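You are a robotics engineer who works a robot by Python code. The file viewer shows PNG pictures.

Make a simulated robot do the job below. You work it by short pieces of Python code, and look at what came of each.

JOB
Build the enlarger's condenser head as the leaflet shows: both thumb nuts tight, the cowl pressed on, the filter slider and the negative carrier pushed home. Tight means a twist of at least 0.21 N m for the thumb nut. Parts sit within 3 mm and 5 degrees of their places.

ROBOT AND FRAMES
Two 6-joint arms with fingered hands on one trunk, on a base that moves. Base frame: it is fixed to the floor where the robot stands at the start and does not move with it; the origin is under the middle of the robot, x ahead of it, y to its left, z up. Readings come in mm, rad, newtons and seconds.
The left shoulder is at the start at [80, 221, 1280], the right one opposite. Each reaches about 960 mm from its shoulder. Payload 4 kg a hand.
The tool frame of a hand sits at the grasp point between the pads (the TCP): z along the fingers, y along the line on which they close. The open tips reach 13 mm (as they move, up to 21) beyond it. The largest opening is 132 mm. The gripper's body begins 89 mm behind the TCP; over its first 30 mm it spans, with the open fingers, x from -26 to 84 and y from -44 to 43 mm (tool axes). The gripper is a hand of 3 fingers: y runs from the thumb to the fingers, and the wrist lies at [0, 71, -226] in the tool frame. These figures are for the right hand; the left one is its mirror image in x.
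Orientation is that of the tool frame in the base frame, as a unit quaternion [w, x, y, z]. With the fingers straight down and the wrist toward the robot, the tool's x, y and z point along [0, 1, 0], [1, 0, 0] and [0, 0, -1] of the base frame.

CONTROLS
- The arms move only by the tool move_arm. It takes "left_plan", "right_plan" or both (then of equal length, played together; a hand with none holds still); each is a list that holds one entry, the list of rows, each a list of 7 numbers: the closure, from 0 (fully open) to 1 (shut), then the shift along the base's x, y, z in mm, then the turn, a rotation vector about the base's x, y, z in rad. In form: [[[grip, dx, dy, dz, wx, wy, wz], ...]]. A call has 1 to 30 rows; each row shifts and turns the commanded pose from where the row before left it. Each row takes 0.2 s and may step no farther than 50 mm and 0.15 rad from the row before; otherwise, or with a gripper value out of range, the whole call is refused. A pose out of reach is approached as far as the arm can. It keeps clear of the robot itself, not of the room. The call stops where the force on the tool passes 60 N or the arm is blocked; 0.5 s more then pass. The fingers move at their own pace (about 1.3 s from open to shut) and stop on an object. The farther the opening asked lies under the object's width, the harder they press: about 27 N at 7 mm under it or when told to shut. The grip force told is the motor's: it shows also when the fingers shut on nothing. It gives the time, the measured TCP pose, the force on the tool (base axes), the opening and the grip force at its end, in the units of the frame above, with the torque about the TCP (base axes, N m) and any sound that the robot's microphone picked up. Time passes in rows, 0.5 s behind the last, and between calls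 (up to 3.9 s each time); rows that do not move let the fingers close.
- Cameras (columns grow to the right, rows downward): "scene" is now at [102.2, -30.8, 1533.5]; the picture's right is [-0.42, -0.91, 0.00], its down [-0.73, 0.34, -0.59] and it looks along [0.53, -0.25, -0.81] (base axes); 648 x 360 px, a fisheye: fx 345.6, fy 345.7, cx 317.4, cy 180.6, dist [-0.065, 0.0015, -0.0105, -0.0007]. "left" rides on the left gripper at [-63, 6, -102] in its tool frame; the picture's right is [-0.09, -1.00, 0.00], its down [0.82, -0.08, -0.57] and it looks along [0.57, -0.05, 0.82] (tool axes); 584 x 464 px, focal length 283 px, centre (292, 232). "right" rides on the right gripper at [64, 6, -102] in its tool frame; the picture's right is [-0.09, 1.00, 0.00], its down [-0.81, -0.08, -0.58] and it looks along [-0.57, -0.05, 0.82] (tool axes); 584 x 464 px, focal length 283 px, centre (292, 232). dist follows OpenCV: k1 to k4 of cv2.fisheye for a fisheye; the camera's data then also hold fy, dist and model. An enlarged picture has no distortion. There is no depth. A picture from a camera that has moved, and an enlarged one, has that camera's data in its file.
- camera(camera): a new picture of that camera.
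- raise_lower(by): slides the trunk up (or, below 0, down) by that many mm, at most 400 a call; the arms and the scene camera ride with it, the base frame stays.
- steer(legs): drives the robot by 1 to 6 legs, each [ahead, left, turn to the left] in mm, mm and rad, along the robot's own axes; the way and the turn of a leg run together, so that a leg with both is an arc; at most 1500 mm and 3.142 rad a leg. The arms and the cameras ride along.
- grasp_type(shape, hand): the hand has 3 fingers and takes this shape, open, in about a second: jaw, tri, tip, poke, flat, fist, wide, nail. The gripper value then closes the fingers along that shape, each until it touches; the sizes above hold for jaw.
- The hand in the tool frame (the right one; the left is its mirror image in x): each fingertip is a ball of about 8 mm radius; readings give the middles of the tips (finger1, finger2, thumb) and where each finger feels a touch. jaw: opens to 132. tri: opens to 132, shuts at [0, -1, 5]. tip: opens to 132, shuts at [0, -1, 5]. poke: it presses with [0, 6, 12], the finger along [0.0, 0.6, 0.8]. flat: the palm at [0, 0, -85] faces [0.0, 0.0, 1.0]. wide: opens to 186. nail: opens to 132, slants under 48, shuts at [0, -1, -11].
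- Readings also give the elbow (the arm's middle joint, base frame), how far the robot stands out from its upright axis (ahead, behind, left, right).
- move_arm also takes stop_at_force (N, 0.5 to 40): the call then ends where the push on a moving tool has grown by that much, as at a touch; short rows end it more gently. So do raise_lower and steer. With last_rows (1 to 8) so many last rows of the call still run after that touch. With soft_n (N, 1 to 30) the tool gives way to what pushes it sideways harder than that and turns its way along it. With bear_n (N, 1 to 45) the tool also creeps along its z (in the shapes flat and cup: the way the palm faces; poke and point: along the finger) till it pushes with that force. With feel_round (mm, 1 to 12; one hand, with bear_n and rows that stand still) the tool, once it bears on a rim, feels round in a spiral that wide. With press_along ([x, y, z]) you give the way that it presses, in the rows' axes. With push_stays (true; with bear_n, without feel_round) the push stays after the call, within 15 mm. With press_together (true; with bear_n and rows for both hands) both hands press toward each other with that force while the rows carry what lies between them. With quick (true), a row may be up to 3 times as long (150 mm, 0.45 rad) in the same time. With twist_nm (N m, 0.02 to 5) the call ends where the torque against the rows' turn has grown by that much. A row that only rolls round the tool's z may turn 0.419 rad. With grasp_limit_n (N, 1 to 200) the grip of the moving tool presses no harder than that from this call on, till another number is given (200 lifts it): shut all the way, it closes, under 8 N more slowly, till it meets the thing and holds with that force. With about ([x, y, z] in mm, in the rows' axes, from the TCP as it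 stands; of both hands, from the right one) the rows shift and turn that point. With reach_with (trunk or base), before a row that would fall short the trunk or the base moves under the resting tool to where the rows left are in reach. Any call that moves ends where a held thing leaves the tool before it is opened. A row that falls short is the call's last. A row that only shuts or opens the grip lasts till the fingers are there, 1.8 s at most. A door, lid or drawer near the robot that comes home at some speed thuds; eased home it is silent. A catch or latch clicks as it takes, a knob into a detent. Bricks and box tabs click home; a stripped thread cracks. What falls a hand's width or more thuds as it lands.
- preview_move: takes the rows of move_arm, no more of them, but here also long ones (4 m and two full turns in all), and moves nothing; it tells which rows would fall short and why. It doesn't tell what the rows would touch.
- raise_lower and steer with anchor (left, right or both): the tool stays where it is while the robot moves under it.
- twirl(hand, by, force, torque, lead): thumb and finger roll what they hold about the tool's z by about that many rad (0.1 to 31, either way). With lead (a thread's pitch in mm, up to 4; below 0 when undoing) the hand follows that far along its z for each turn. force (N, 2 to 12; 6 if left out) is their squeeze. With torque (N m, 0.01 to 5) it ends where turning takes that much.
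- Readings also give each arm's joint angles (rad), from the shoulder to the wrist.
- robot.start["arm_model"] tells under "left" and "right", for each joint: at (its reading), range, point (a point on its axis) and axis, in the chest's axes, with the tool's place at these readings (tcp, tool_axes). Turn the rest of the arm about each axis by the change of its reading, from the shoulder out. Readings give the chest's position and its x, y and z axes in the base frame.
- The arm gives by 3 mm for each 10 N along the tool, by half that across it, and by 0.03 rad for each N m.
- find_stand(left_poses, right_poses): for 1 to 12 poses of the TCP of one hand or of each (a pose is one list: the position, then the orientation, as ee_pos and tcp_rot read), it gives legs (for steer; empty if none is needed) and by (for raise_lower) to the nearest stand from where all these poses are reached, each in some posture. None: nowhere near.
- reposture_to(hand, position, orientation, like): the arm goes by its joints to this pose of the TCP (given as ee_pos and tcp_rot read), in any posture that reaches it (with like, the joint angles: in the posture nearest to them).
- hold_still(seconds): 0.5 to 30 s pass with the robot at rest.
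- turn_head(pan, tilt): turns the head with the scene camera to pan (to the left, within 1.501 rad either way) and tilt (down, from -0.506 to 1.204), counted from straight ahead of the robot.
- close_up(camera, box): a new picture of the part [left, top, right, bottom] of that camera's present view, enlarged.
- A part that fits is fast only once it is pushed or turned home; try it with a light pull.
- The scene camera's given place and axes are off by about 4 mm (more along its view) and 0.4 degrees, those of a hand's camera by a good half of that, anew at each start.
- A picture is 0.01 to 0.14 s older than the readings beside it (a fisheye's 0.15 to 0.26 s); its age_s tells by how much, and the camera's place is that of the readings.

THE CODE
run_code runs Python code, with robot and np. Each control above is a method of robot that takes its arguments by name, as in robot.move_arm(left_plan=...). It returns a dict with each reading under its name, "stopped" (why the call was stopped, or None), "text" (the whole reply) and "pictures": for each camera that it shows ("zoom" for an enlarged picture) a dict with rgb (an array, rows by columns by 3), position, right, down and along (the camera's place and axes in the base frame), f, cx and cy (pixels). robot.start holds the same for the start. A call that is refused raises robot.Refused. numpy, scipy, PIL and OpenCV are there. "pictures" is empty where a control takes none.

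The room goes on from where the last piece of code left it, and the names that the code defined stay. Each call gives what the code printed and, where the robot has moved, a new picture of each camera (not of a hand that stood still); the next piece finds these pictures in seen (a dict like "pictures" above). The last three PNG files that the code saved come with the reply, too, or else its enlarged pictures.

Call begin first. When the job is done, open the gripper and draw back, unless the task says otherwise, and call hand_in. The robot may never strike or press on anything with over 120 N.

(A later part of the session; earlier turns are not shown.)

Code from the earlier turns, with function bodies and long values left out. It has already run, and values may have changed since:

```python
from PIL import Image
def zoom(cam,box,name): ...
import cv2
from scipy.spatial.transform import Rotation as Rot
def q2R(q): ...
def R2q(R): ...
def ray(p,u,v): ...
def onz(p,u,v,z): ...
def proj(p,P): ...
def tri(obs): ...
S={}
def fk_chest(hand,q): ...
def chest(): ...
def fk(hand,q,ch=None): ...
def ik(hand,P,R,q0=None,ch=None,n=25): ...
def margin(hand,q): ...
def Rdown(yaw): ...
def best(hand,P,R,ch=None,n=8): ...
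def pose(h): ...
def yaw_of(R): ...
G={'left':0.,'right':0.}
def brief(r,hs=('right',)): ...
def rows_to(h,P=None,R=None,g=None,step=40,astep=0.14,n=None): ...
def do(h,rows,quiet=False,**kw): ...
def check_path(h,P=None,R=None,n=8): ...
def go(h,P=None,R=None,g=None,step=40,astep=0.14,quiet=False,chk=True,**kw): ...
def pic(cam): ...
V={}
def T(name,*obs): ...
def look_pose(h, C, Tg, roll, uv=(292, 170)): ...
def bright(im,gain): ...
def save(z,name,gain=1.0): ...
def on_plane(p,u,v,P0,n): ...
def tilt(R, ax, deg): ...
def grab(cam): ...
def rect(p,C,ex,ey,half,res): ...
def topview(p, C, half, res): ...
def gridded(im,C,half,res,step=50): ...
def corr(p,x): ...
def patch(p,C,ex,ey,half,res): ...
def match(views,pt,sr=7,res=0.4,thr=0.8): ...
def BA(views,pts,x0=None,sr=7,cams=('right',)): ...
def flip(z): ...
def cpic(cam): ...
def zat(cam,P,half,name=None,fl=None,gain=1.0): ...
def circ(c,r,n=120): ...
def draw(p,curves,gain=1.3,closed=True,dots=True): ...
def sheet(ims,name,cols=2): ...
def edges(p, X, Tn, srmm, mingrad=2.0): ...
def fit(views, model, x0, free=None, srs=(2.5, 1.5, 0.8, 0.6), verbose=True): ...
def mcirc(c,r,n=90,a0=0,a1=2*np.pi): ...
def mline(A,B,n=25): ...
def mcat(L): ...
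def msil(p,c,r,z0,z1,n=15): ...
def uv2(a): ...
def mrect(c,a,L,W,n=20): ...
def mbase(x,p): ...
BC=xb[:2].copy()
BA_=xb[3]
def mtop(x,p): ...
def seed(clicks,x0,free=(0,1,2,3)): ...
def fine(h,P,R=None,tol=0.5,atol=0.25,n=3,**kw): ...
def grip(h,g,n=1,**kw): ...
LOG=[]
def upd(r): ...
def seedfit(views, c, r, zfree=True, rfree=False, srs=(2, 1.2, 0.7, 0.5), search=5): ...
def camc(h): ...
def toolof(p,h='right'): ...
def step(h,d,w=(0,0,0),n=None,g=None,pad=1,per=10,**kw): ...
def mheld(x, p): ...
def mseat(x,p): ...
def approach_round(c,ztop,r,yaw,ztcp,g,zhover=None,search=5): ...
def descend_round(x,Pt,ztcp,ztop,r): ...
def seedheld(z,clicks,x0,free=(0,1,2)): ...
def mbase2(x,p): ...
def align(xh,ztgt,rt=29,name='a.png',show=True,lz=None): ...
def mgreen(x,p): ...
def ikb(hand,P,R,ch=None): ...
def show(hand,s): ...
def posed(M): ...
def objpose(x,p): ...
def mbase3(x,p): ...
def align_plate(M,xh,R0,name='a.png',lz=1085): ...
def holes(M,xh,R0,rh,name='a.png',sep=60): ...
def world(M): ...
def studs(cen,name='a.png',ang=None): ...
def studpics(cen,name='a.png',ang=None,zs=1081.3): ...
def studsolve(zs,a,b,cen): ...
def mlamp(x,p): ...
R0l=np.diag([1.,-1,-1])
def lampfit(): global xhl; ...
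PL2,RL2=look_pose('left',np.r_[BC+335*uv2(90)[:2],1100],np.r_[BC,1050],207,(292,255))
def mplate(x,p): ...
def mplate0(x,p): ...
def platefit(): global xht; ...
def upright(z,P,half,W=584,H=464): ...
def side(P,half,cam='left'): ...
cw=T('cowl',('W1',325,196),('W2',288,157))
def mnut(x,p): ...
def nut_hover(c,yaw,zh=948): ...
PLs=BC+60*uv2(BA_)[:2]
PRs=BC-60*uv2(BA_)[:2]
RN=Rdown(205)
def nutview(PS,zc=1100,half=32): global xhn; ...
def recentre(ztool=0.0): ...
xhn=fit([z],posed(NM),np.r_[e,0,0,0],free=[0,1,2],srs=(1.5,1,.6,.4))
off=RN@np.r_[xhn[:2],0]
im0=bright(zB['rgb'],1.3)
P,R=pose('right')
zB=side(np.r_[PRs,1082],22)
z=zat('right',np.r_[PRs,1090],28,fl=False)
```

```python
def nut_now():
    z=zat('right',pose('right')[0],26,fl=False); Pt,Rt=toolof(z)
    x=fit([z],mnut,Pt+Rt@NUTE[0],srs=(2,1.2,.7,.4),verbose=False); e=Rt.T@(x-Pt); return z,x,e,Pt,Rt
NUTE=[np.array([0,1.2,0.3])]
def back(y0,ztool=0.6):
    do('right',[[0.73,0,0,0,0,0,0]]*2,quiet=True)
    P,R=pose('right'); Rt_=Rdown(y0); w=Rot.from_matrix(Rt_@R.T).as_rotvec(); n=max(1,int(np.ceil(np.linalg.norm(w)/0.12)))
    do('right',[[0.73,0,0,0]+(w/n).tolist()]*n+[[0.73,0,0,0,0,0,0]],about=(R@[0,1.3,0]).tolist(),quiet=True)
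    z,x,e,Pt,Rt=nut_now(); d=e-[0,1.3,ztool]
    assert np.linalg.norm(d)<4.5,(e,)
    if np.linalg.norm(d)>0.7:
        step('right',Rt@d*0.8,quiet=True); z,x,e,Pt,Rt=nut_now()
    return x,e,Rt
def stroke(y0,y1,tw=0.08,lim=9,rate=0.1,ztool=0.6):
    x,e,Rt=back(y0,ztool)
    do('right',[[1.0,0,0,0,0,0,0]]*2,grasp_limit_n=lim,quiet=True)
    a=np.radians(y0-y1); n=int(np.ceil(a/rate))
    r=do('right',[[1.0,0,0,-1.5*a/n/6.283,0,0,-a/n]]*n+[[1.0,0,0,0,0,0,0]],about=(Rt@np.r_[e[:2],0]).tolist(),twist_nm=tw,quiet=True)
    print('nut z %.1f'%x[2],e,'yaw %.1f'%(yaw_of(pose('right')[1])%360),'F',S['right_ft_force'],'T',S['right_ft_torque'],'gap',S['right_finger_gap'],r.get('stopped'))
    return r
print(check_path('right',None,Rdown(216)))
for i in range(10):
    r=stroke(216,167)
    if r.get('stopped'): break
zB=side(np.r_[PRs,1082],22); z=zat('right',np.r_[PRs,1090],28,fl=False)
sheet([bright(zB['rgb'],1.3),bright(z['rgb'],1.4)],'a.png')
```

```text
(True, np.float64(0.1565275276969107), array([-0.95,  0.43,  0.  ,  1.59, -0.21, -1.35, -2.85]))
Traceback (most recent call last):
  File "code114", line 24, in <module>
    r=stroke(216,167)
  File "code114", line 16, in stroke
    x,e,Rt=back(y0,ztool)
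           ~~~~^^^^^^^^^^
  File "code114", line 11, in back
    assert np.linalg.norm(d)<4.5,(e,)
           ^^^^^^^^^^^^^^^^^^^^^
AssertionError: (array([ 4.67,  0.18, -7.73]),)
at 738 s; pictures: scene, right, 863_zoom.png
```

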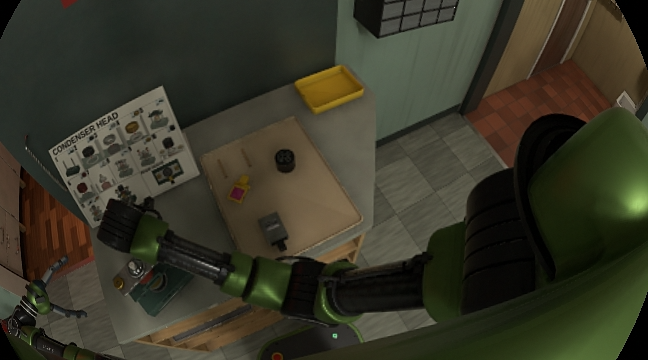

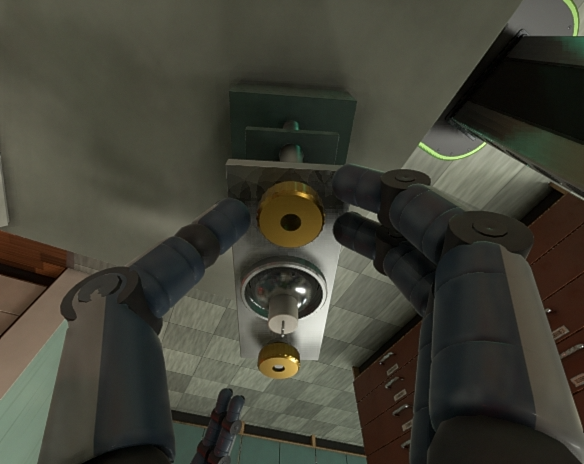

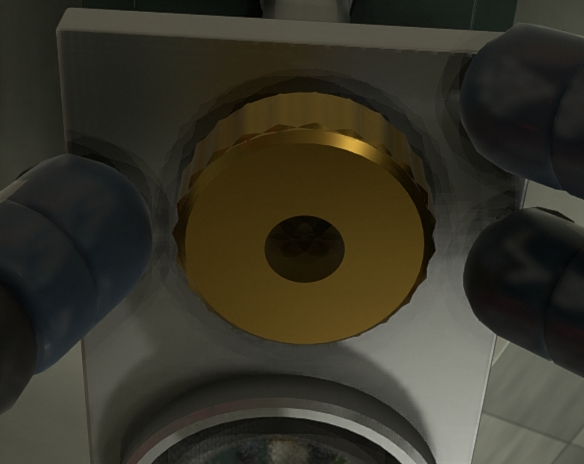

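```python
import io,contextlib
def nut_now():
    z=zat('right',pose('right')[0],26,fl=False); Pt,Rt=toolof(z)
    with contextlib.redirect_stdout(io.StringIO()):
        x=seedfit([z],Pt+Rt@[0,1.2,0],4.37,zfree=False,search=3)[:3]
    x=fit([z],mnut,x,srs=(.7,.5,.4),verbose=False); e=Rt.T@(x-Pt); return z,x,e,Pt,Rt
for i in range(10):
    r=stroke(215,167)
    if r.get('stopped'): break
zB=side(np.r_[PRs,1082],22); z=zat('right',np.r_[PRs,1090],28,fl=False)
sheet([bright(zB['rgb'],1.3),bright(z['rgb'],1.4)],'a.png')
```

```text
nut z 1087.5 [ 0.03  1.26 -0.04] yaw 167.2 F [-1.4, 1.0, 0.4] T [0.0, 0.03, 0.02] gap 20.7 None
nut z 1087.2 [-0.05  1.22  0.83] yaw 166.8 F [-0.3, -1.4, -0.1] T [0.02, 0.05, 0.02] gap 20.2 None
nut z 1087.1 [0.06 1.1  0.76] yaw 166.9 F [0.0, -2.0, 0.2] T [-0.01, 0.02, 0.02] gap 18.9 None
nut z 1085.8 [0.05 1.31 0.42] yaw 167.1 F [-2.5, -1.0, -0.5] T [0.02, 0.0, 0.03] gap 19.8 None
nut z 1085.3 [-0.1   1.54  0.96] yaw 167.2 F [-1.3, 0.2, -0.6] T [0.02, 0.04, 0.05] gap 20.5 None
nut z 1086.9 [-0.21  1.12  0.84] yaw 166.8 F [-1.9, -1.5, -1.2] T [0.02, 0.04, 0.04] gap 22.2 None
nut z 1086.4 [0.07 0.98 0.37] yaw 167.4 F [-1.2, -0.4, 0.7] T [-0.01, 0.02, 0.04] gap 21.6 None
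nut z 1086.4 [-0.21  0.8   0.08] yaw 166.8 F [-0.4, -2.1, -0.6] T [-0.02, 0.05, 0.05] gap 22.6 None
nut z 1086.5 [0.41 1.44 0.88] yaw 167.2 F [0.9, 0.9, 0.1] T [-0.02, -0.03, 0.05] gap 21.6 None
nut z 1086.2 [0.28 1.13 0.88] yaw 166.9 F [0.3, -1.4, 0.7] T [-0.01, -0.03, 0.03] gap 20.9 None
at 811 s; pictures: scene, right, a.png
```

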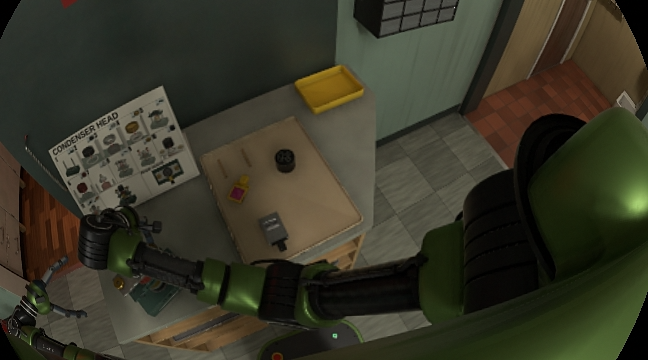

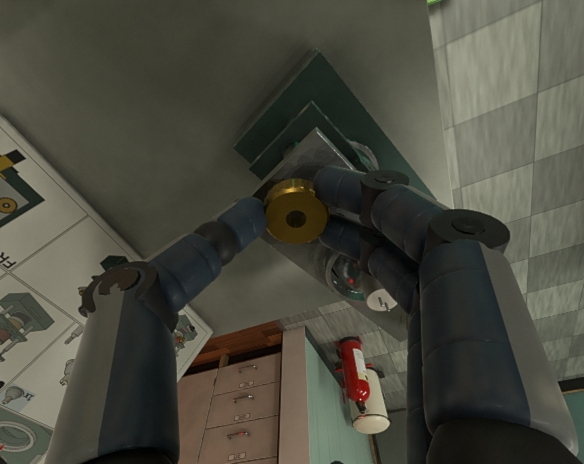

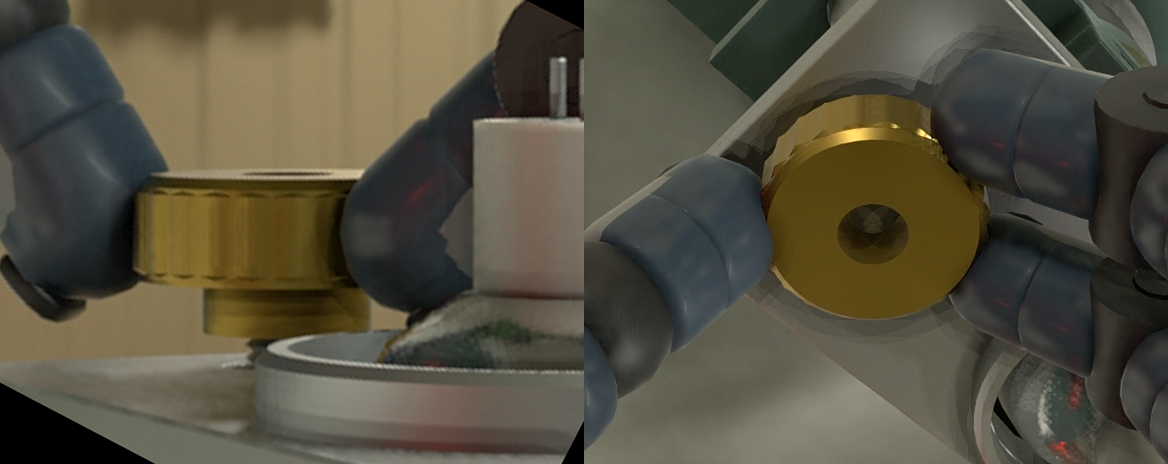

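```python
for i in range(22):
    r=stroke(216,166,tw=0.09,lim=11)
    if r.get('stopped') or S['right_ft_torque'][2]>0.1: break
zB=side(np.r_[PRs,1082],22); z=zat('right',np.r_[PRs,1090],28,fl=False)
sheet([bright(zB['rgb'],1.3),bright(z['rgb'],1.4)],'a.png')
```

```text
nut z 1086.2 [-0.28  1.05  1.01] yaw 165.9 F [1.0, -1.4, -0.7] T [-0.01, 0.03, -0.03] gap 20.1 None
nut z 1084.6 [0.38 1.67 0.32] yaw 165.9 F [-2.9, 0.1, -0.5] T [0.03, 0.07, 0.06] gap 18.8 None
nut z 1085.4 [0.02 2.   0.35] yaw 165.9 F [2.4, 0.3, 1.0] T [0.01, 0.0, 0.05] gap 21.0 None
nut z 1085.0 [-0.35  1.11 -0.08] yaw 165.6 F [-1.2, -1.5, 0.0] T [0.06, 0.02, 0.02] gap 20.8 None
nut z 1084.4 [0.37 1.84 0.68] yaw 165.8 F [-2.7, -0.8, 0.4] T [-0.01, 0.05, 0.05] gap 20.3 None
nut z 1084.6 [-0.31  1.12  1.17] yaw 166.2 F [0.5, -2.1, 0.6] T [-0.01, 0.05, 0.02] gap 19.4 None
nut z 1084.0 [-0.14  1.25  1.03] yaw 166.0 F [0.5, -2.2, -0.7] T [-0.01, 0.06, 0.03] gap 19.7 None
nut z 1085.7 [0.02 1.07 0.78] yaw 165.9 F [0.9, -3.7, 0.0] T [-0.04, -0.01, 0.0] gap 22.0 None
nut z 1083.8 [0.5  1.77 0.68] yaw 166.0 F [-2.2, 1.5, -0.8] T [0.04, 0.05, 0.08] gap 22.2 None
nut z 1083.5 [-0.27  1.75  0.67] yaw 166.2 F [0.6, -2.3, 0.3] T [0.05, -0.02, 0.02] gap 19.9 None
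nut z 1083.4 [-0.74  1.71 -0.12] yaw 165.9 F [1.3, 0.5, 0.3] T [-0.01, 0.04, 0.05] gap 19.8 None
nut z 1084.6 [-0.22  1.09  0.71] yaw 165.9 F [-0.5, -2.6, -0.7] T [0.02, 0.01, 0.02] gap 19.3 None
nut z 1083.6 [0.14 1.17 0.88] yaw 165.9 F [-1.5, -2.6, 0.1] T [0.03, 0.06, 0.02] gap 21.8 None
nut z 1083.4 [-0.02  1.84  0.66] yaw 165.9 F [1.6, -0.2, -0.5] T [0.0, 0.0, 0.03] gap 20.0 None
nut z 1083.3 [0.17 1.19 0.52] yaw 166.2 F [-0.4, 1.3, -0.2] T [-0.03, 0.03, 0.05] gap 20.2 None
nut z 1082.7 [-0.01  1.27  0.75] yaw 165.9 F [-0.1, -2.5, -0.1] T [-0.03, 0.02, 0.03] gap 20.5 None
nut z 1083.0 [0.08 1.09 0.54] yaw 166.0 F [-1.5, 0.1, -1.3] T [0.01, 0.05, 0.02] gap 20.8 None
nut z 1084.1 [-0.26  1.58  0.79] yaw 165.8 F [-1.1, -2.6, 0.0] T [-0.04, 0.04, -0.01] gap 22.4 None
nut z 1083.3 [-0.05  1.31  0.82] yaw 165.9 F [-0.4, -2.9, 0.2] T [-0.02, 0.05, 0.04] gap 19.6 None
nut z 1082.6 [-0.19  1.87  0.89] yaw 166.2 F [-2.3, -1.0, 0.1] T [0.01, 0.05, 0.07] gap 19.7 None
t=970.4 stopped=stopped in row 4 (right hand): the torque grew by the amount asked; the commanded pose is now the measured one
 right P=[ 477.7  -76.7 1081.7] yaw=-161.5 zax=[-0.003, -0.0, -1.0] F=[0.3, 0.5, 0.3] T=[-0.01, 0.0, 0.07] gap=19.6 gf=10.9 q=[-0.99, 0.454, 0.0, 1.543, -0.412, -1.428, -2.536]
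  | right_touch: [[8.5, 11.4, 5.8], [-7.8, 12.7, 5.1], [-0.1, -11.9, 4.3]]
  | right joints allow a turn about the tool's z of: [1.222, -0.349]
  | stopped in row 4 (right hand): the torque grew by the amount asked; the commanded pose is now the measured one
nut z 1082.7 [-0.17  1.3   0.75] yaw 198.5 F [0.3, 0.5, 0.3] T [-0.01, 0.0, 0.07] gap 19.6 stopped in row 4 (right hand): the torque grew by the amount asked; the commanded pose is now the measured one
at 970 s; pictures: scene, right, a.png
```

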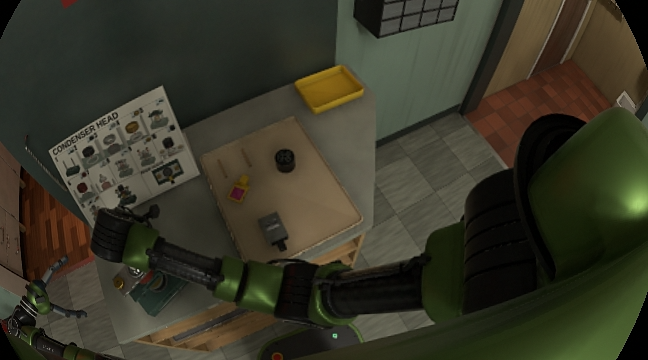

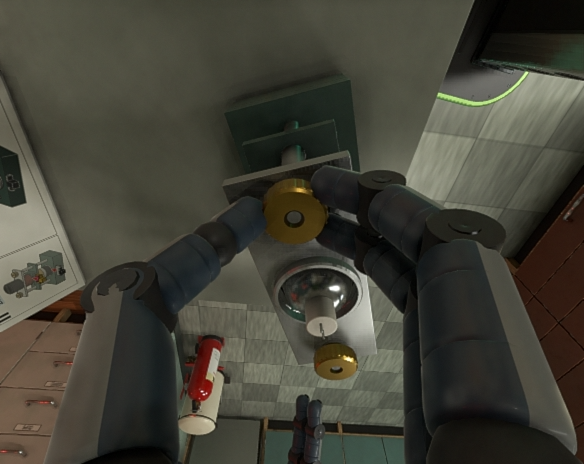

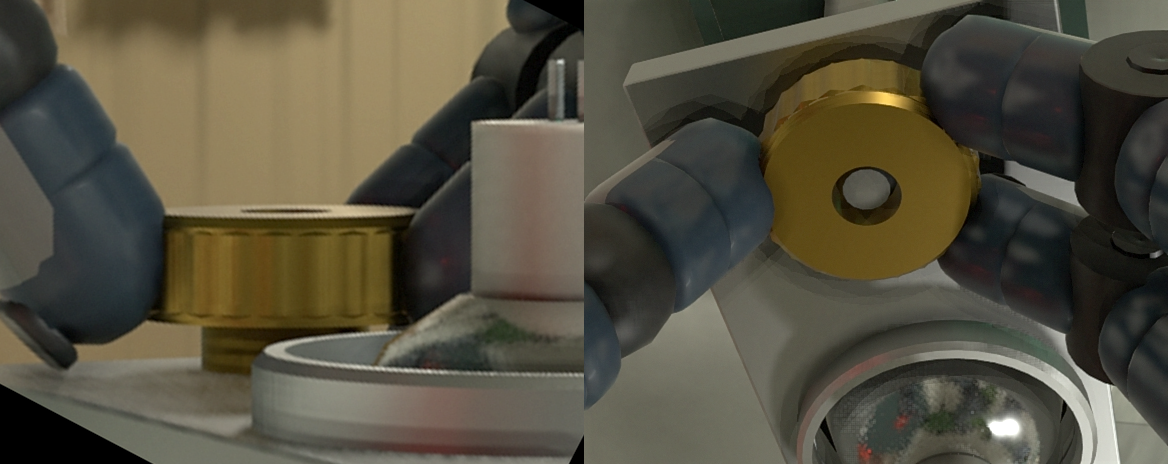

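```python
def torque(n=6):
    Ts=[];Fs=[]
    for i in range(n):
        upd(robot.hold_still(seconds=0.5)); Ts.append(S['right_ft_torque']); Fs.append(S['right_mean force'])
    return np.mean(Ts,0),np.mean(Fs,0)
def baseang():
    z2=zat('left',np.r_[BC,985],90); return fit([z2],mbase3,np.r_[BC,BA_],srs=(3,2,1,.6),verbose=False)
def tighten(y0,y1,target=0.27,lim=25,da=0.05,ztool=0.9):
    x,e,Rt=back(y0,ztool); T0,F0=torque(6); print('zero',T0.round(3).tolist(),F0,e)
    do('right',[[1.0,0,0,0,0,0,0]]*2,grasp_limit_n=lim,quiet=True)
    Tq,F=torque(3); print('gripped',Tq.round(3).tolist(),F,S['right_finger_gap'],S['right_grasp_force'])
    while yaw_of(pose('right')[1])%360>y1:
        r=do('right',[[1.0,0,0,0,0,0,-da/2]]*2+[[1.0,0,0,0,0,0,0]],about=(pose('right')[1]@np.r_[e[:2],0]).tolist(),quiet=True)
        Tq,F=torque(3); print('yaw %.1f'%(yaw_of(pose('right')[1])%360),'Tz %.3f'%(Tq[2]-T0[2]),F,S['right_finger_gap'],[l for l in r['text'].split('\n') if not l.startswith(('left','right','time','trunk','robot','stands','chest','head'))])
        if Tq[2]-T0[2]>=target or r.get('stopped'): break
    return Tq[2]-T0[2],T0
print(baseang())
t,T0=tighten(216,170,target=0.2)
print(baseang())
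z=zat('right',np.r_[PRs,1090],28,'a.png',fl=False,gain=1.4)
```

```text
[449.39 -24.29 116.06]
zero [-0.01, -0.003, -0.003] [ 0.06 -0.05 -0.03] [0.03 1.06 0.43]
gripped [-0.01, 0.017, 0.04] [2.01 2.01 0.1 ] 20.3 25.5
yaw 213.1 Tz 0.047 [2.33 1.03 0.2 ] 20.1 []
yaw 210.2 Tz 0.037 [1.67 0.04 0.15] 20.1 []
yaw 207.3 Tz 0.077 [ 3.33 -1.85  0.05] 20.0 []
yaw 204.8 Tz 0.110 [ 2.71 -4.11  0.06] 20.0 []
yaw 201.4 Tz 0.120 [ 3.11 -4.2   0.08] 20.2 []
yaw 199.0 Tz 0.110 [ 1.13 -3.1   0.06] 20.2 []
yaw 196.3 Tz 0.120 [ 2.81 -3.18  0.17] 20.4 []
yaw 193.2 Tz 0.143 [ 1.4  -5.33 -0.08] 20.4 []
yaw 190.6 Tz 0.167 [ 1.03 -5.88 -0.02] 20.4 []
yaw 187.5 Tz 0.183 [-0.73 -5.93 -0.12] 20.0 []
yaw 184.8 Tz 0.180 [-0.2  -5.08 -0.  ] 19.9 []
yaw 181.8 Tz 0.193 [-0.04 -4.75 -0.29] 19.9 []
yaw 179.0 Tz 0.217 [-0.63 -5.85  0.01] 19.9 []
[449.2  -24.25 116.02]
at 1009 s; pictures: scene, right, a.png
```

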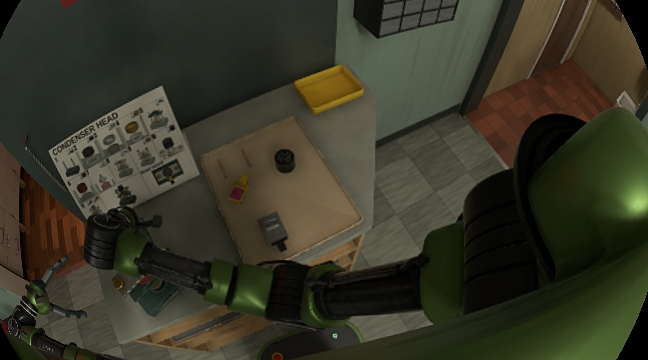

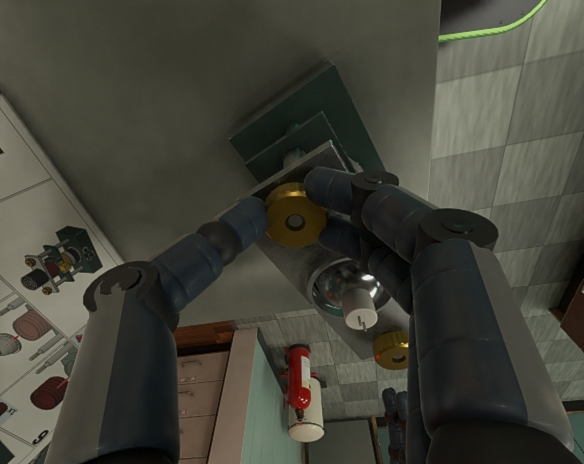

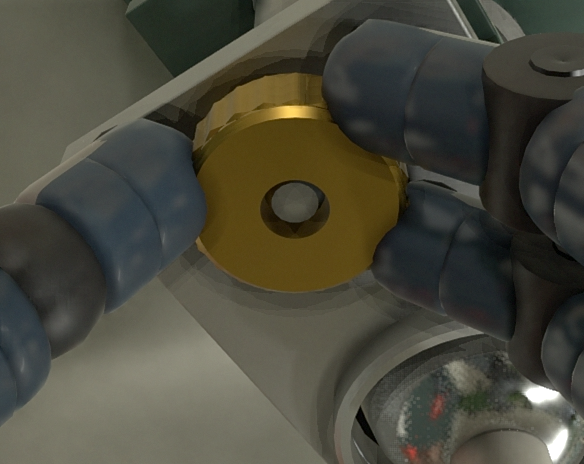

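```python
t,T0=tighten(216,170,target=0.28)
Tq,F=torque(8); print('final',Tq-T0,F)
print(baseang())
z=zat('right',np.r_[PRs,1085],28,'a.png',fl=False,gain=1.4)
```

```text
zero [-0.01, -0.002, -0.002] [0.18 0.09 0.17] [-0.1   1.5   1.11]
gripped [-0.037, 0.037, -0.067] [3.51 0.01 0.03] 19.8 25.2
yaw 212.9 Tz 0.055 [ 4.34 -0.38  0.08] 19.8 []
yaw 210.5 Tz 0.165 [ 2.93 -2.81 -0.05] 19.8 []
yaw 207.6 Tz 0.215 [ 2.47 -2.95  0.21] 19.7 []
yaw 204.5 Tz 0.212 [ 2.28 -2.96 -0.02] 19.7 []
yaw 201.6 Tz 0.205 [ 2.53 -2.58  0.11] 19.7 []
yaw 199.4 Tz 0.242 [ 1.66 -4.51  0.19] 19.3 []
yaw 196.1 Tz 0.248 [ 1.67 -4.46  0.1 ] 19.3 []
yaw 193.2 Tz 0.255 [ 1.66 -5.21 -0.05] 19.3 []
yaw 190.2 Tz 0.262 [ 1.22 -4.77 -0.06] 19.3 []
yaw 187.5 Tz 0.258 [ 0.79 -5.2   0.06] 19.3 []
yaw 184.6 Tz 0.255 [ 1.06 -5.04  0.16] 19.3 []
yaw 181.9 Tz 0.288 [ 1.75 -4.79  0.04] 19.2 []
final [-0.03  0.02  0.29] [ 1.74 -4.57 -0.  ]
[449.72 -23.77 116.4 ]
at 1050 s; pictures: scene, right, a.png
```

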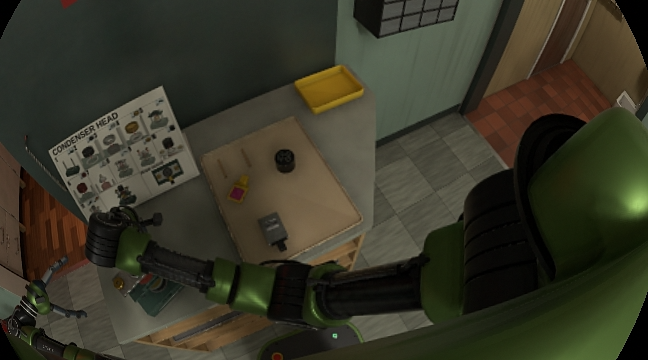

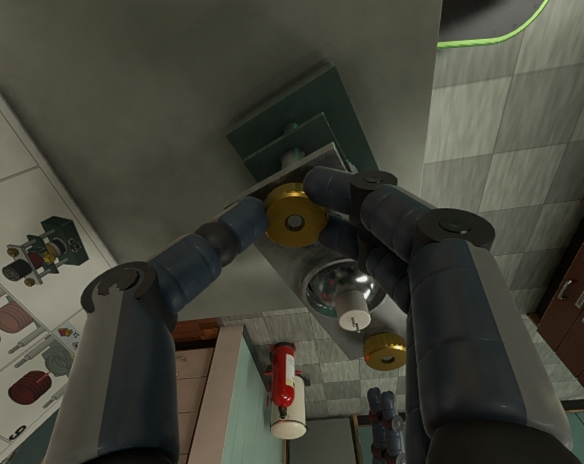

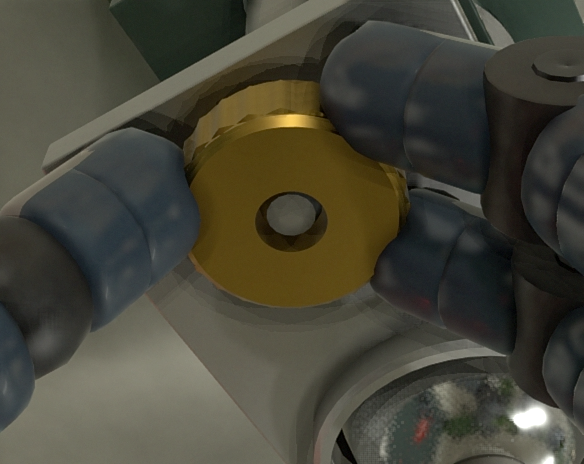

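```python
grip('right',0.72,2)
r=step('right',[0,0,50],per=8,stop_at_force=4,quiet=True)
RN=Rdown(215)
r=go('right',np.r_[PLs,1135]-1.3*RN[:,1],RN,step=15,quiet=True)
r=go('right',np.r_[PLs,1100]-1.3*RN[:,1],RN,step=8,quiet=True,stop_at_force=3); upd(robot.hold_still(seconds=0.5))
z=zat('right',np.r_[PLs,1083],26,fl=False); Pt,Rt=toolof(z)
x=seedfit([z],np.r_[PLs,1082.5],4.37,zfree=False,search=3)[:3]; x=fit([z],mnut,x,srs=(.7,.5,.4)); e=Rt.T@(x-Pt); print(e)
r=step('right',Rt@(e-[0,1.3,1.0]),per=3,stop_at_force=3)
t,T0=tighten(216,166,target=0.28)
print(baseang())
z=zat('right',np.r_[PLs,1085],28,'a.png',fl=False,gain=1.4)
```

```text
grip 0.72 gap 38.6 gf 0.1 tips [[11.3, 26.5, 5.4], [-12.7, 26.6, 4.4], [0.5, -28.1, 4.3]] F [0.0, 0.3, 0.4] P [478.7, -79.1, 1081.5] [] None
[ 423.28   29.75 1082.5     4.37] n 90 med 0.04 inl 1.0
[ 423.15   29.97 1082.23] n 94 med 0.07 inl 0.95
[ 0.42 -0.25 17.08]
t=1061.7 stopped=None
 right P=[ 425.2   31.  1084.2] yaw=-145.0 zax=[-0.001, 0.003, -1.0] F=[0.3, -0.5, 1.1] T=[0.02, 0.02, -0.02] gap=38.6 gf=0.0 q=[-1.136, 0.609, 0.0, 1.292, -0.34, -1.283, -2.623]
  | right joints allow a turn about the tool's z of: [1.745, -0.349]
zero [-0.02, -0.012, 0.023] [-0.14 -0.16  0.04] [-0.18  1.53  1.  ]
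gripped [-0.03, 0.037, 0.003] [-0.12 -0.55 -0.16] 22.3 17.8
yaw 213.4 Tz 0.007 [ 0.98 -2.54 -0.05] 22.0 []
yaw 210.5 Tz 0.027 [ 0.32 -3.56 -0.26] 21.6 []
yaw 207.9 Tz 0.007 [-0.19 -3.71  0.03] 21.7 []
yaw 204.9 Tz 0.017 [-0.64 -3.71 -0.06] 21.7 []
yaw 201.9 Tz -0.037 [-0.53 -3.17 -0.09] 21.7 []
yaw 199.1 Tz 0.010 [-1.95 -2.18 -0.06] 21.7 []
yaw 196.2 Tz 0.007 [-2.03 -3.11 -0.23] 21.7 []
yaw 193.5 Tz 0.000 [-0.23 -2.63 -0.03] 21.3 []
yaw 190.6 Tz -0.013 [-1.68 -1.77  0.01] 21.6 []
yaw 187.7 Tz 0.010 [-0.58 -2.6   0.1 ] 21.6 []
yaw 184.8 Tz 0.023 [-0.5  -3.4  -0.17] 21.6 []
yaw 182.1 Tz -0.010 [-2.94 -1.93  0.2 ] 21.4 []
yaw 179.4 Tz 0.017 [-2.63 -2.65  0.04] 21.4 []
yaw 176.4 Tz 0.020 [-2.98 -2.12 -0.14] 21.4 []
yaw 173.5 Tz 0.023 [-2.93 -2.06 -0.15] 21.6 []
yaw 170.6 Tz 0.020 [-2.91 -2.01 -0.11] 21.6 []
yaw 167.3 Tz 0.017 [-3.4  -2.75 -0.26] 21.6 []
yaw 164.7 Tz 0.010 [-2.99 -2.46  0.09] 21.6 []
[449.72 -23.85 116.39]
at 1112 s; pictures: scene, right, a.png
```

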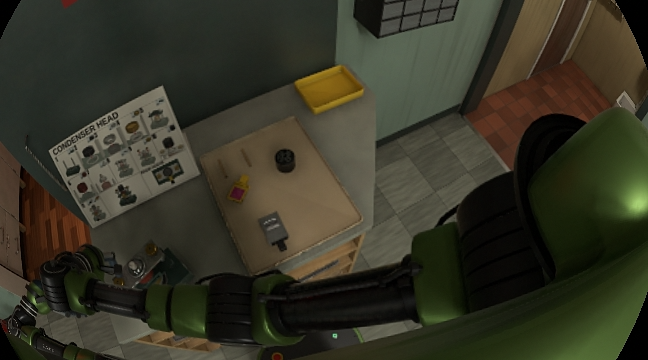

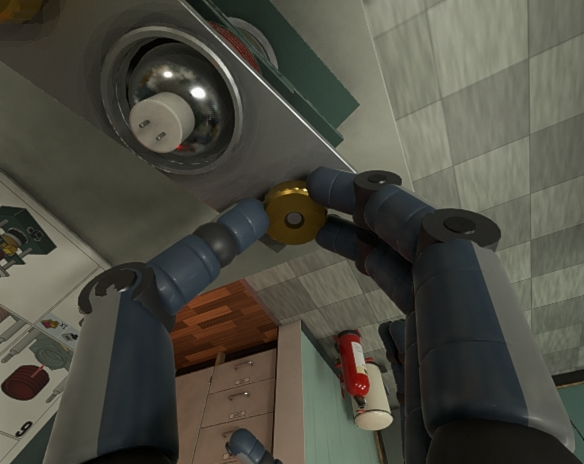

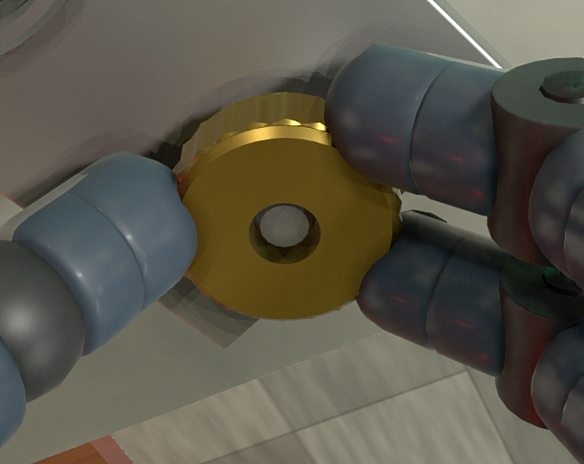

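```python
for i in range(8):
    r=stroke(218,168,tw=0.09,lim=14,rate=0.06,ztool=0.8)
    if r.get('stopped') or S['right_ft_torque'][2]>0.11: break
print(i)
if r.get('stopped') or S['right_ft_torque'][2]>0.11:
    t,T0=tighten(216,168,target=0.28)
    print(baseang())
zB=side(np.r_[PLs,1078],22); z=zat('right',np.r_[PLs,1085],28,fl=False)
sheet([bright(zB['rgb'],1.3),bright(z['rgb'],1.4)],'a.png')
```

```text
nut z 1083.3 [0.03 1.27 1.01] yaw 168.2 F [0.9, 0.0, 0.7] T [0.03, 0.04, 0.09] gap 20.0 None
t=1128.5 stopped=stopped in row 5 (right hand): the torque grew by the amount asked; the commanded pose is now the measured one
 right P=[ 425.1   30.3 1083.3] yaw=-153.2 zax=[-0.007, -0.003, -1.0] F=[2.5, -0.2, -0.1] T=[0.0, -0.02, 0.06] gap=20.0 gf=14.0 q=[-1.15, 0.628, 0.0, 1.253, -0.429, -1.33, -2.475]
  | right_touch: [[6.7, 13.0, 3.8], [-8.1, 13.6, 4.5], [-0.9, -11.9, 3.9]]
  | right joints allow a turn about the tool's z of: [1.571, -0.349]
  | stopped in row 5 (right hand): the torque grew by the amount asked; the commanded pose is now the measured one
nut z 1082.0 [0.21 1.38 0.85] yaw 206.8 F [2.5, -0.2, -0.1] T [0.0, -0.02, 0.06] gap 20.0 stopped in row 5 (right hand): the torque grew by the amount asked; the commanded pose is now the measured one
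1
zero [0.003, -0.002, -0.005] [ 0.01 -0.2   0.01] [0.08 1.23 0.72]
gripped [-0.013, 0.04, 0.03] [ 0.97  0.48 -0.23] 19.4 17.6
yaw 213.1 Tz 0.018 [ 1.4  -1.81  0.04] 19.2 []
yaw 210.0 Tz 0.042 [ 2.58 -0.44  0.  ] 19.6 []
yaw 207.6 Tz 0.102 [ 1.99 -0.96 -0.03] 19.6 []
yaw 204.8 Tz 0.125 [ 0.67 -2.72  0.04] 19.6 []
yaw 201.8 Tz 0.115 [ 0.55 -2.74 -0.05] 19.6 []
yaw 199.1 Tz 0.095 [ 1.88 -3.26  0.08] 19.6 []
yaw 196.1 Tz 0.145 [ 0.04 -4.87 -0.1 ] 19.4 []
yaw 193.3 Tz 0.152 [ 0.41 -4.84  0.11] 19.4 []
yaw 190.6 Tz 0.165 [ 0.1  -5.21  0.11] 19.4 []
yaw 187.5 Tz 0.168 [-0.4  -4.86 -0.05] 19.4 []
yaw 184.5 Tz 0.192 [-0.35 -5.53 -0.02] 19.4 []
yaw 181.6 Tz 0.195 [-0.74 -5.18  0.23] 19.4 []
yaw 179.2 Tz 0.215 [-0.46 -5.28  0.15] 19.3 []
yaw 176.2 Tz 0.225 [-3.07 -5.22  0.05] 19.3 []
yaw 173.5 Tz 0.245 [-2.9  -4.73  0.04] 19.3 []
yaw 170.6 Tz 0.265 [-2.92 -4.83  0.17] 19.3 []
yaw 167.8 Tz 0.245 [-3.29 -4.93  0.17] 19.3 []
[449.39 -23.86 116.09]
at 1176 s; pictures: scene, right, a.png
```

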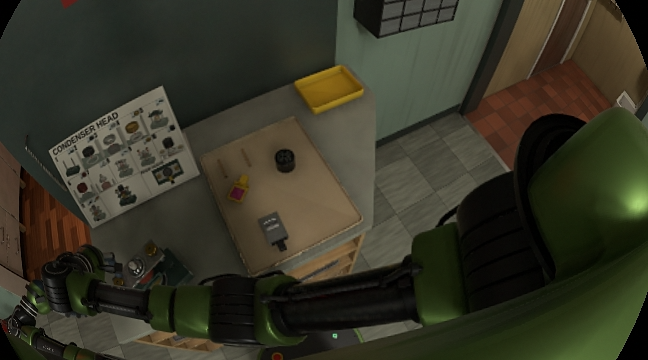

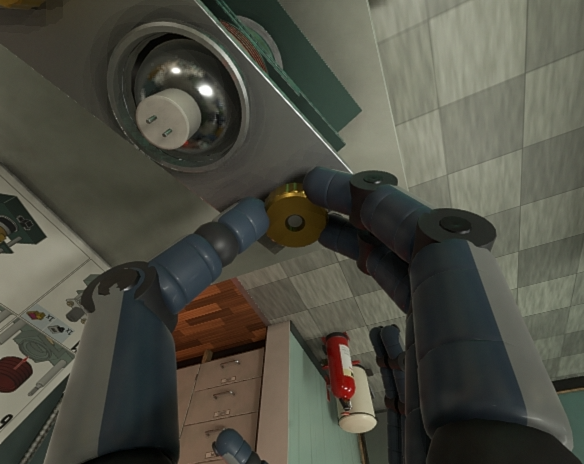

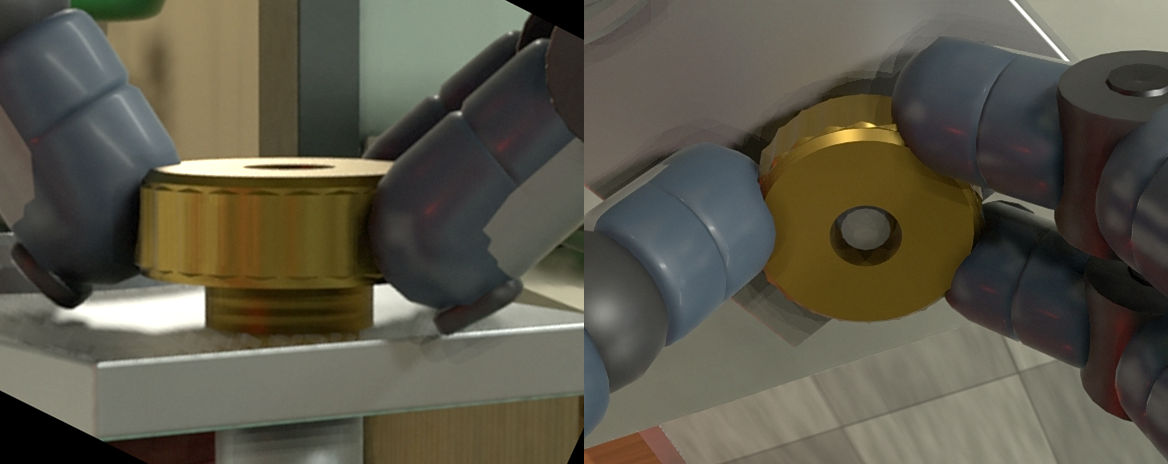

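```python
t,T0=tighten(216,175,target=0.285)
Tq,F=torque(8); print('final left',Tq-T0,F)
grip('right',0.72,2)
r=step('right',[0,0,50],per=8,stop_at_force=4,quiet=True)
RN=Rdown(212)
r=go('right',np.r_[PRs,1135]-1.3*RN[:,1],RN,step=15,quiet=True)
r=go('right',np.r_[PRs,1100]-1.3*RN[:,1],RN,step=8,quiet=True,stop_at_force=3); upd(robot.hold_still(seconds=0.5))
z=zat('right',np.r_[PRs,1083],26,fl=False); Pt,Rt=toolof(z)
x=seedfit([z],np.r_[PRs,1082.5],4.37,zfree=False,search=3)[:3]; x=fit([z],mnut,x,srs=(.7,.5,.4)); e=Rt.T@(x-Pt); print(e)
r=step('right',Rt@(e-[0,1.3,1.0]),per=3,stop_at_force=3)
t,T0=tighten(214,180,target=0.26)
Tq,F=torque(8); print('final right',Tq-T0,F)
grip('right',0.72,2)
r=step('right',[0,0,55],per=8,stop_at_force=4,quiet=True)
print(baseang())
print([l for t_ in LOG for l in t_.split('\n') if not l.startswith(('left','right','time','trunk','robot','stands','chest','head','stopped','fingers rolled','strokes'))])
zB=side(np.r_[BC,1065],55); save(zB,'a.png',1.3)
```

```text
zero [0.03, 0.005, 0.0] [-0.05  0.21 -0.17] [-0.4   1.62  0.89]
gripped [-0.017, 0.043, 0.037] [ 0.32  0.89 -0.06] 19.9 17.4
yaw 212.8 Tz 0.033 [ 2.43 -0.25 -0.14] 19.6 []
yaw 209.9 Tz 0.057 [ 1.58 -2.59  0.06] 19.9 []
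yaw 207.1 Tz 0.073 [ 1.39 -2.62 -0.12] 19.9 []
yaw 204.3 Tz 0.107 [ 0.57 -3.36 -0.03] 19.8 []
yaw 201.5 Tz 0.177 [ 0.66 -3.15  0.55] 19.5 []
yaw 198.6 Tz 0.203 [ 0.56 -2.84  0.34] 19.5 []
yaw 195.8 Tz 0.247 [ 1.18 -5.66  0.13] 19.6 []
yaw 192.8 Tz 0.260 [ 1.3  -5.11 -0.31] 19.9 []
yaw 190.0 Tz 0.280 [ 1.81 -5.54  0.08] 19.6 []
yaw 187.4 Tz 0.277 [-0.01 -4.63 -0.05] 19.7 []
yaw 184.3 Tz 0.287 [-0.06 -5.2   0.16] 19.4 []
final left [-0.04  0.    0.26] [-0.12 -5.15 -0.08]
 grip 0.72 gap 37.9 gf 0.2 tips [[12.4, 26.9, 5.0], [-11.8, 26.6, 6.1], [0.8, -26.9, 3.7]] F [-0.7, 0.0, -0.2] P [425.1, 28.0, 1082.7] [] None
[ 475.58  -76.47 1082.5     4.37] n 90 med 0.01 inl 1.0
[ 475.54  -76.42 1082.49] n 102 med 0.04 inl 0.93
[-0.7   0.5  17.94]
t=1225.3 stopped=None
 right P=[ 478.8  -76.9 1083.6] yaw=-147.6 zax=[0.002, -0.005, -1.0] F=[-0.2, 0.4, -0.5] T=[-0.02, -0.03, 0.02] gap=38.1 gf=0.0 q=[-0.962, 0.435, 0.0, 1.578, -0.262, -1.363, -2.777]
  | right joints allow a turn about the tool's z of: [1.396, -0.175]
zero [0.007, 0.008, 0.002] [ 0.04  0.14 -0.14] [0.13 1.83 1.31]
gripped [-0.02, 0.03, -0.033] [ 0.14  0.11 -0.3 ] 20.6 17.1
yaw 211.6 Tz 0.075 [-0.51 -1.02  0.03] 20.5 []
yaw 208.7 Tz 0.172 [ 0.07 -2.23 -0.13] 20.5 []
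yaw 205.7 Tz 0.252 [-0.06 -1.67 -0.1 ] 20.6 []
yaw 203.0 Tz 0.288 [ 0.32 -2.41  0.15] 20.6 []
final right [-0.04  0.03  0.29] [ 0.07 -2.57  0.02]
 grip 0.72 gap 38.0 gf 0.1 tips [[11.6, 26.8, 5.5], [-12.1, 25.9, 4.6], [0.3, -26.8, 3.3]] F [0.0, 0.3, -0.5] P [478.5, -76.6, 1083.6] [] None
[449.65 -23.47 116.28]
[]
at 1250 s; pictures: scene, right, a.png
```

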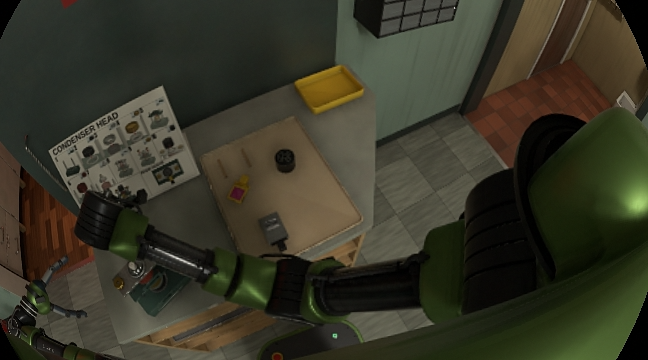

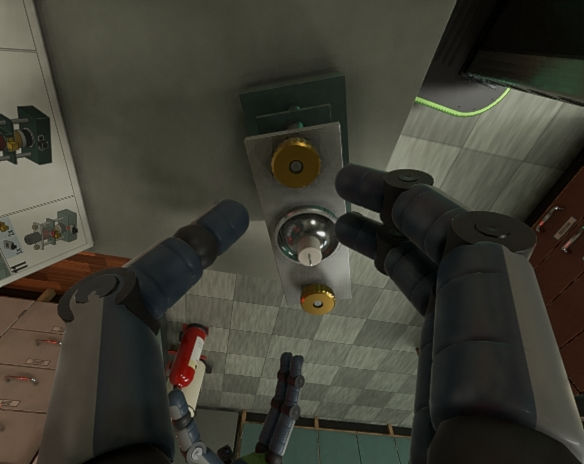

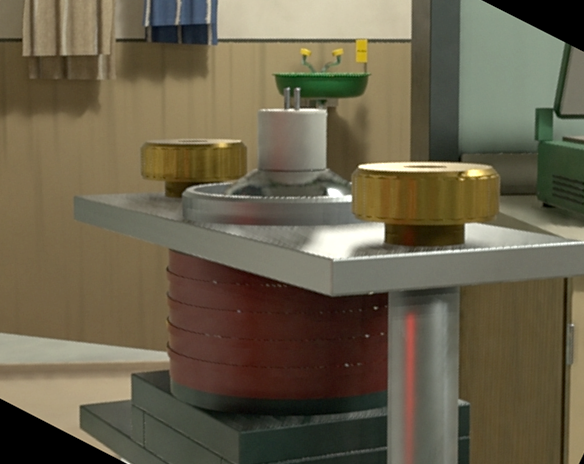

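```python
r=go('right',[560,-260,1135],Rdown(180),step=25,quiet=True)
r=upd(robot.grasp_type(shape='jaw',hand='right')); G['right']=0
r=go('right',[669.5,-474,1040],Rdown(155),step=25,quiet=True,g=0.42)
r=go('right',[669.5,-474,985],Rdown(155),step=12,quiet=True,stop_at_force=4); upd(robot.hold_still(seconds=0.5))
z=zat('right',[669.5,-474,940],45,fl=False); Pt,Rt=toolof(z)
for k in('W1','W2'):
    g_=cv2.cvtColor(topview(V[k],cw,25,0.1),cv2.COLOR_RGB2GRAY).astype(float); pr=cv2.warpPolar(g_,(250,360),(250,250),250,0).mean(0); d=np.abs(np.gradient(pr))
    print(k,[i/10 for i in range(3,245) if d[i]==d[i-3:i+4].max() and d[i]>3])
Image.fromarray(draw(z,[circ(cw,r_,50) for r_ in(6,8,20)]+[circ(cw-[0,0,3.6],29)],1.5)).save('a.png')
```

```text
W1 [6.0, 8.0, 12.0, 14.1, 18.0, 20.1]
W2 [5.7, 6.2, 7.8, 8.4, 11.7, 12.2, 13.8, 14.3, 17.7, 18.3, 19.8, 20.4]
at 1260 s; pictures: scene, right, a.png
```

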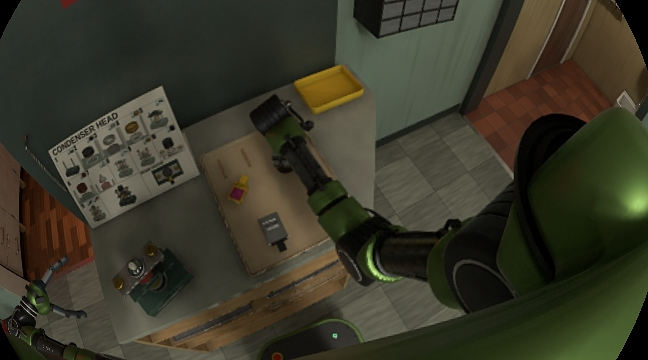

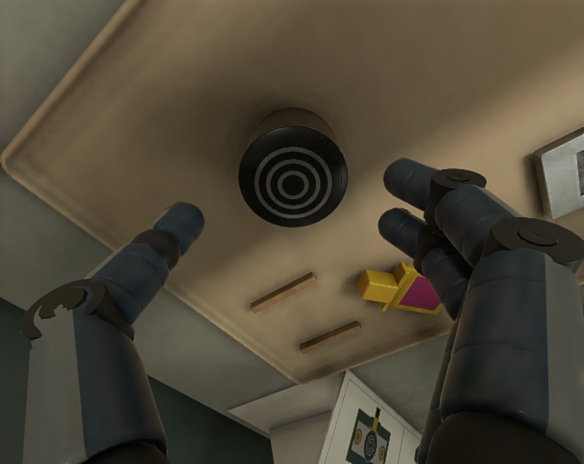

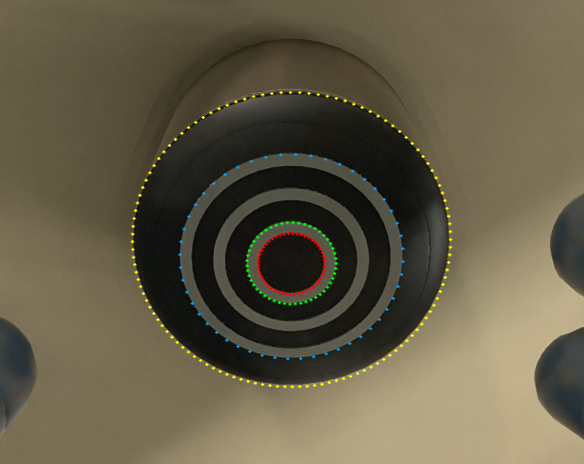

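```python
WM=mcat([mcirc([0,0,0],r_,int(20+r_*2)) for r_ in(6,8,12,14,18,20)])
def mcowl(x,p): return WM[0]+x[:3],WM[1]
x=fit([z],mcowl,cw,srs=(.9,.6,.4)); d=np.r_[x[:2],x[2]-10.5]-np.r_[0.8*Rt[:2,1],0]-Pt; print(d)
r=step('right',[d[0],d[1],-12],per=5,stop_at_force=4,quiet=True,pad=0)
r=step('right',[0,0,d[2]+12],per=5,stop_at_force=4)
z=zat('right',x,45,fl=False); Pt,Rt=toolof(z); x=fit([z],mcowl,x,srs=(.9,.6,.4)); e=Rt.T@(x-Pt); print(e)
assert np.linalg.norm(e[:2]-[0,0.8])<2.5
r=grip('right',0.8,2,grasp_limit_n=18)
r=step('right',[0,0,60],per=8)
z=zat('right',pose('right')[0],45,fl=False); z['tool']=toolof(z); z['R0']=R0l
xhw=fit([z],posed(WM),np.r_[e,0,0,0],free=[0,1,2],srs=(.9,.6,.4)); xhw=fit([z],posed(WM),xhw,free=[0,1,2,3,4],srs=(.6,.4))
Image.fromarray(draw(z,[posed(WM)(xhw,z)[0]],1.5)).save('a.png')
```

```text
[ 669.53 -473.91  951.18] n 276 med 0.1 inl 1.0
[  0.11   0.17 -44.57]
t=1262.5 stopped=None
 right P=[ 669.3 -475.8  941. ] yaw=155.1 zax=[-0.002, -0.004, -1.0] F=[-0.3, 0.6, 0.7] T=[0.03, -0.01, 0.02] gap=77.9 gf=0.1 q=[-0.195, 0.307, 0.0, 1.349, -0.442, -1.101, -2.424]
  | right joints allow a turn about the tool's z of: [5.585, -0.349]
[ 669.63 -473.28  951.57] n 276 med 0.1 inl 1.0
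[  0.13   0.28 -10.56]
 grip 0.8 gap 49.4 gf 17.8 tips [[11.8, 33.0, 4.8], [-11.2, 34.5, 4.8], [-0.3, -33.3, 4.2]] F [-0.4, 0.1, 0.6] P [669.4, -475.8, 940.7] ['right_touch: [[9.0, 28.4, 4.8], [-10.0, 28.9, 5.0], [-0.2, -26.9, 3.6]]'] None
t=1265.8 stopped=None
 right P=[ 669.8 -475.5  999.4] yaw=155.1 zax=[-0.002, -0.004, -1.0] F=[-0.2, -0.7, -0.4] T=[-0.02, -0.01, 0.02] gap=49.4 gf=17.8 q=[-0.194, 0.314, 0.0, 1.51, -0.412, -1.255, -2.499]
  | right_touch: [[9.7, 28.6, 5.4], [-10.4, 30.2, 5.1], [-0.3, -27.2, 3.7]]
  | right joints allow a turn about the tool's z of: [1.396, -0.349]
[  0.72  -0.36 -10.94   0.     0.     0.  ] n 132 med 0.18 inl 0.7
[  0.6   -0.39 -10.77  -0.3   -0.65   0.  ] n 132 med 0.19 inl 0.7
at 1266 s; pictures: scene, right, a.png
```

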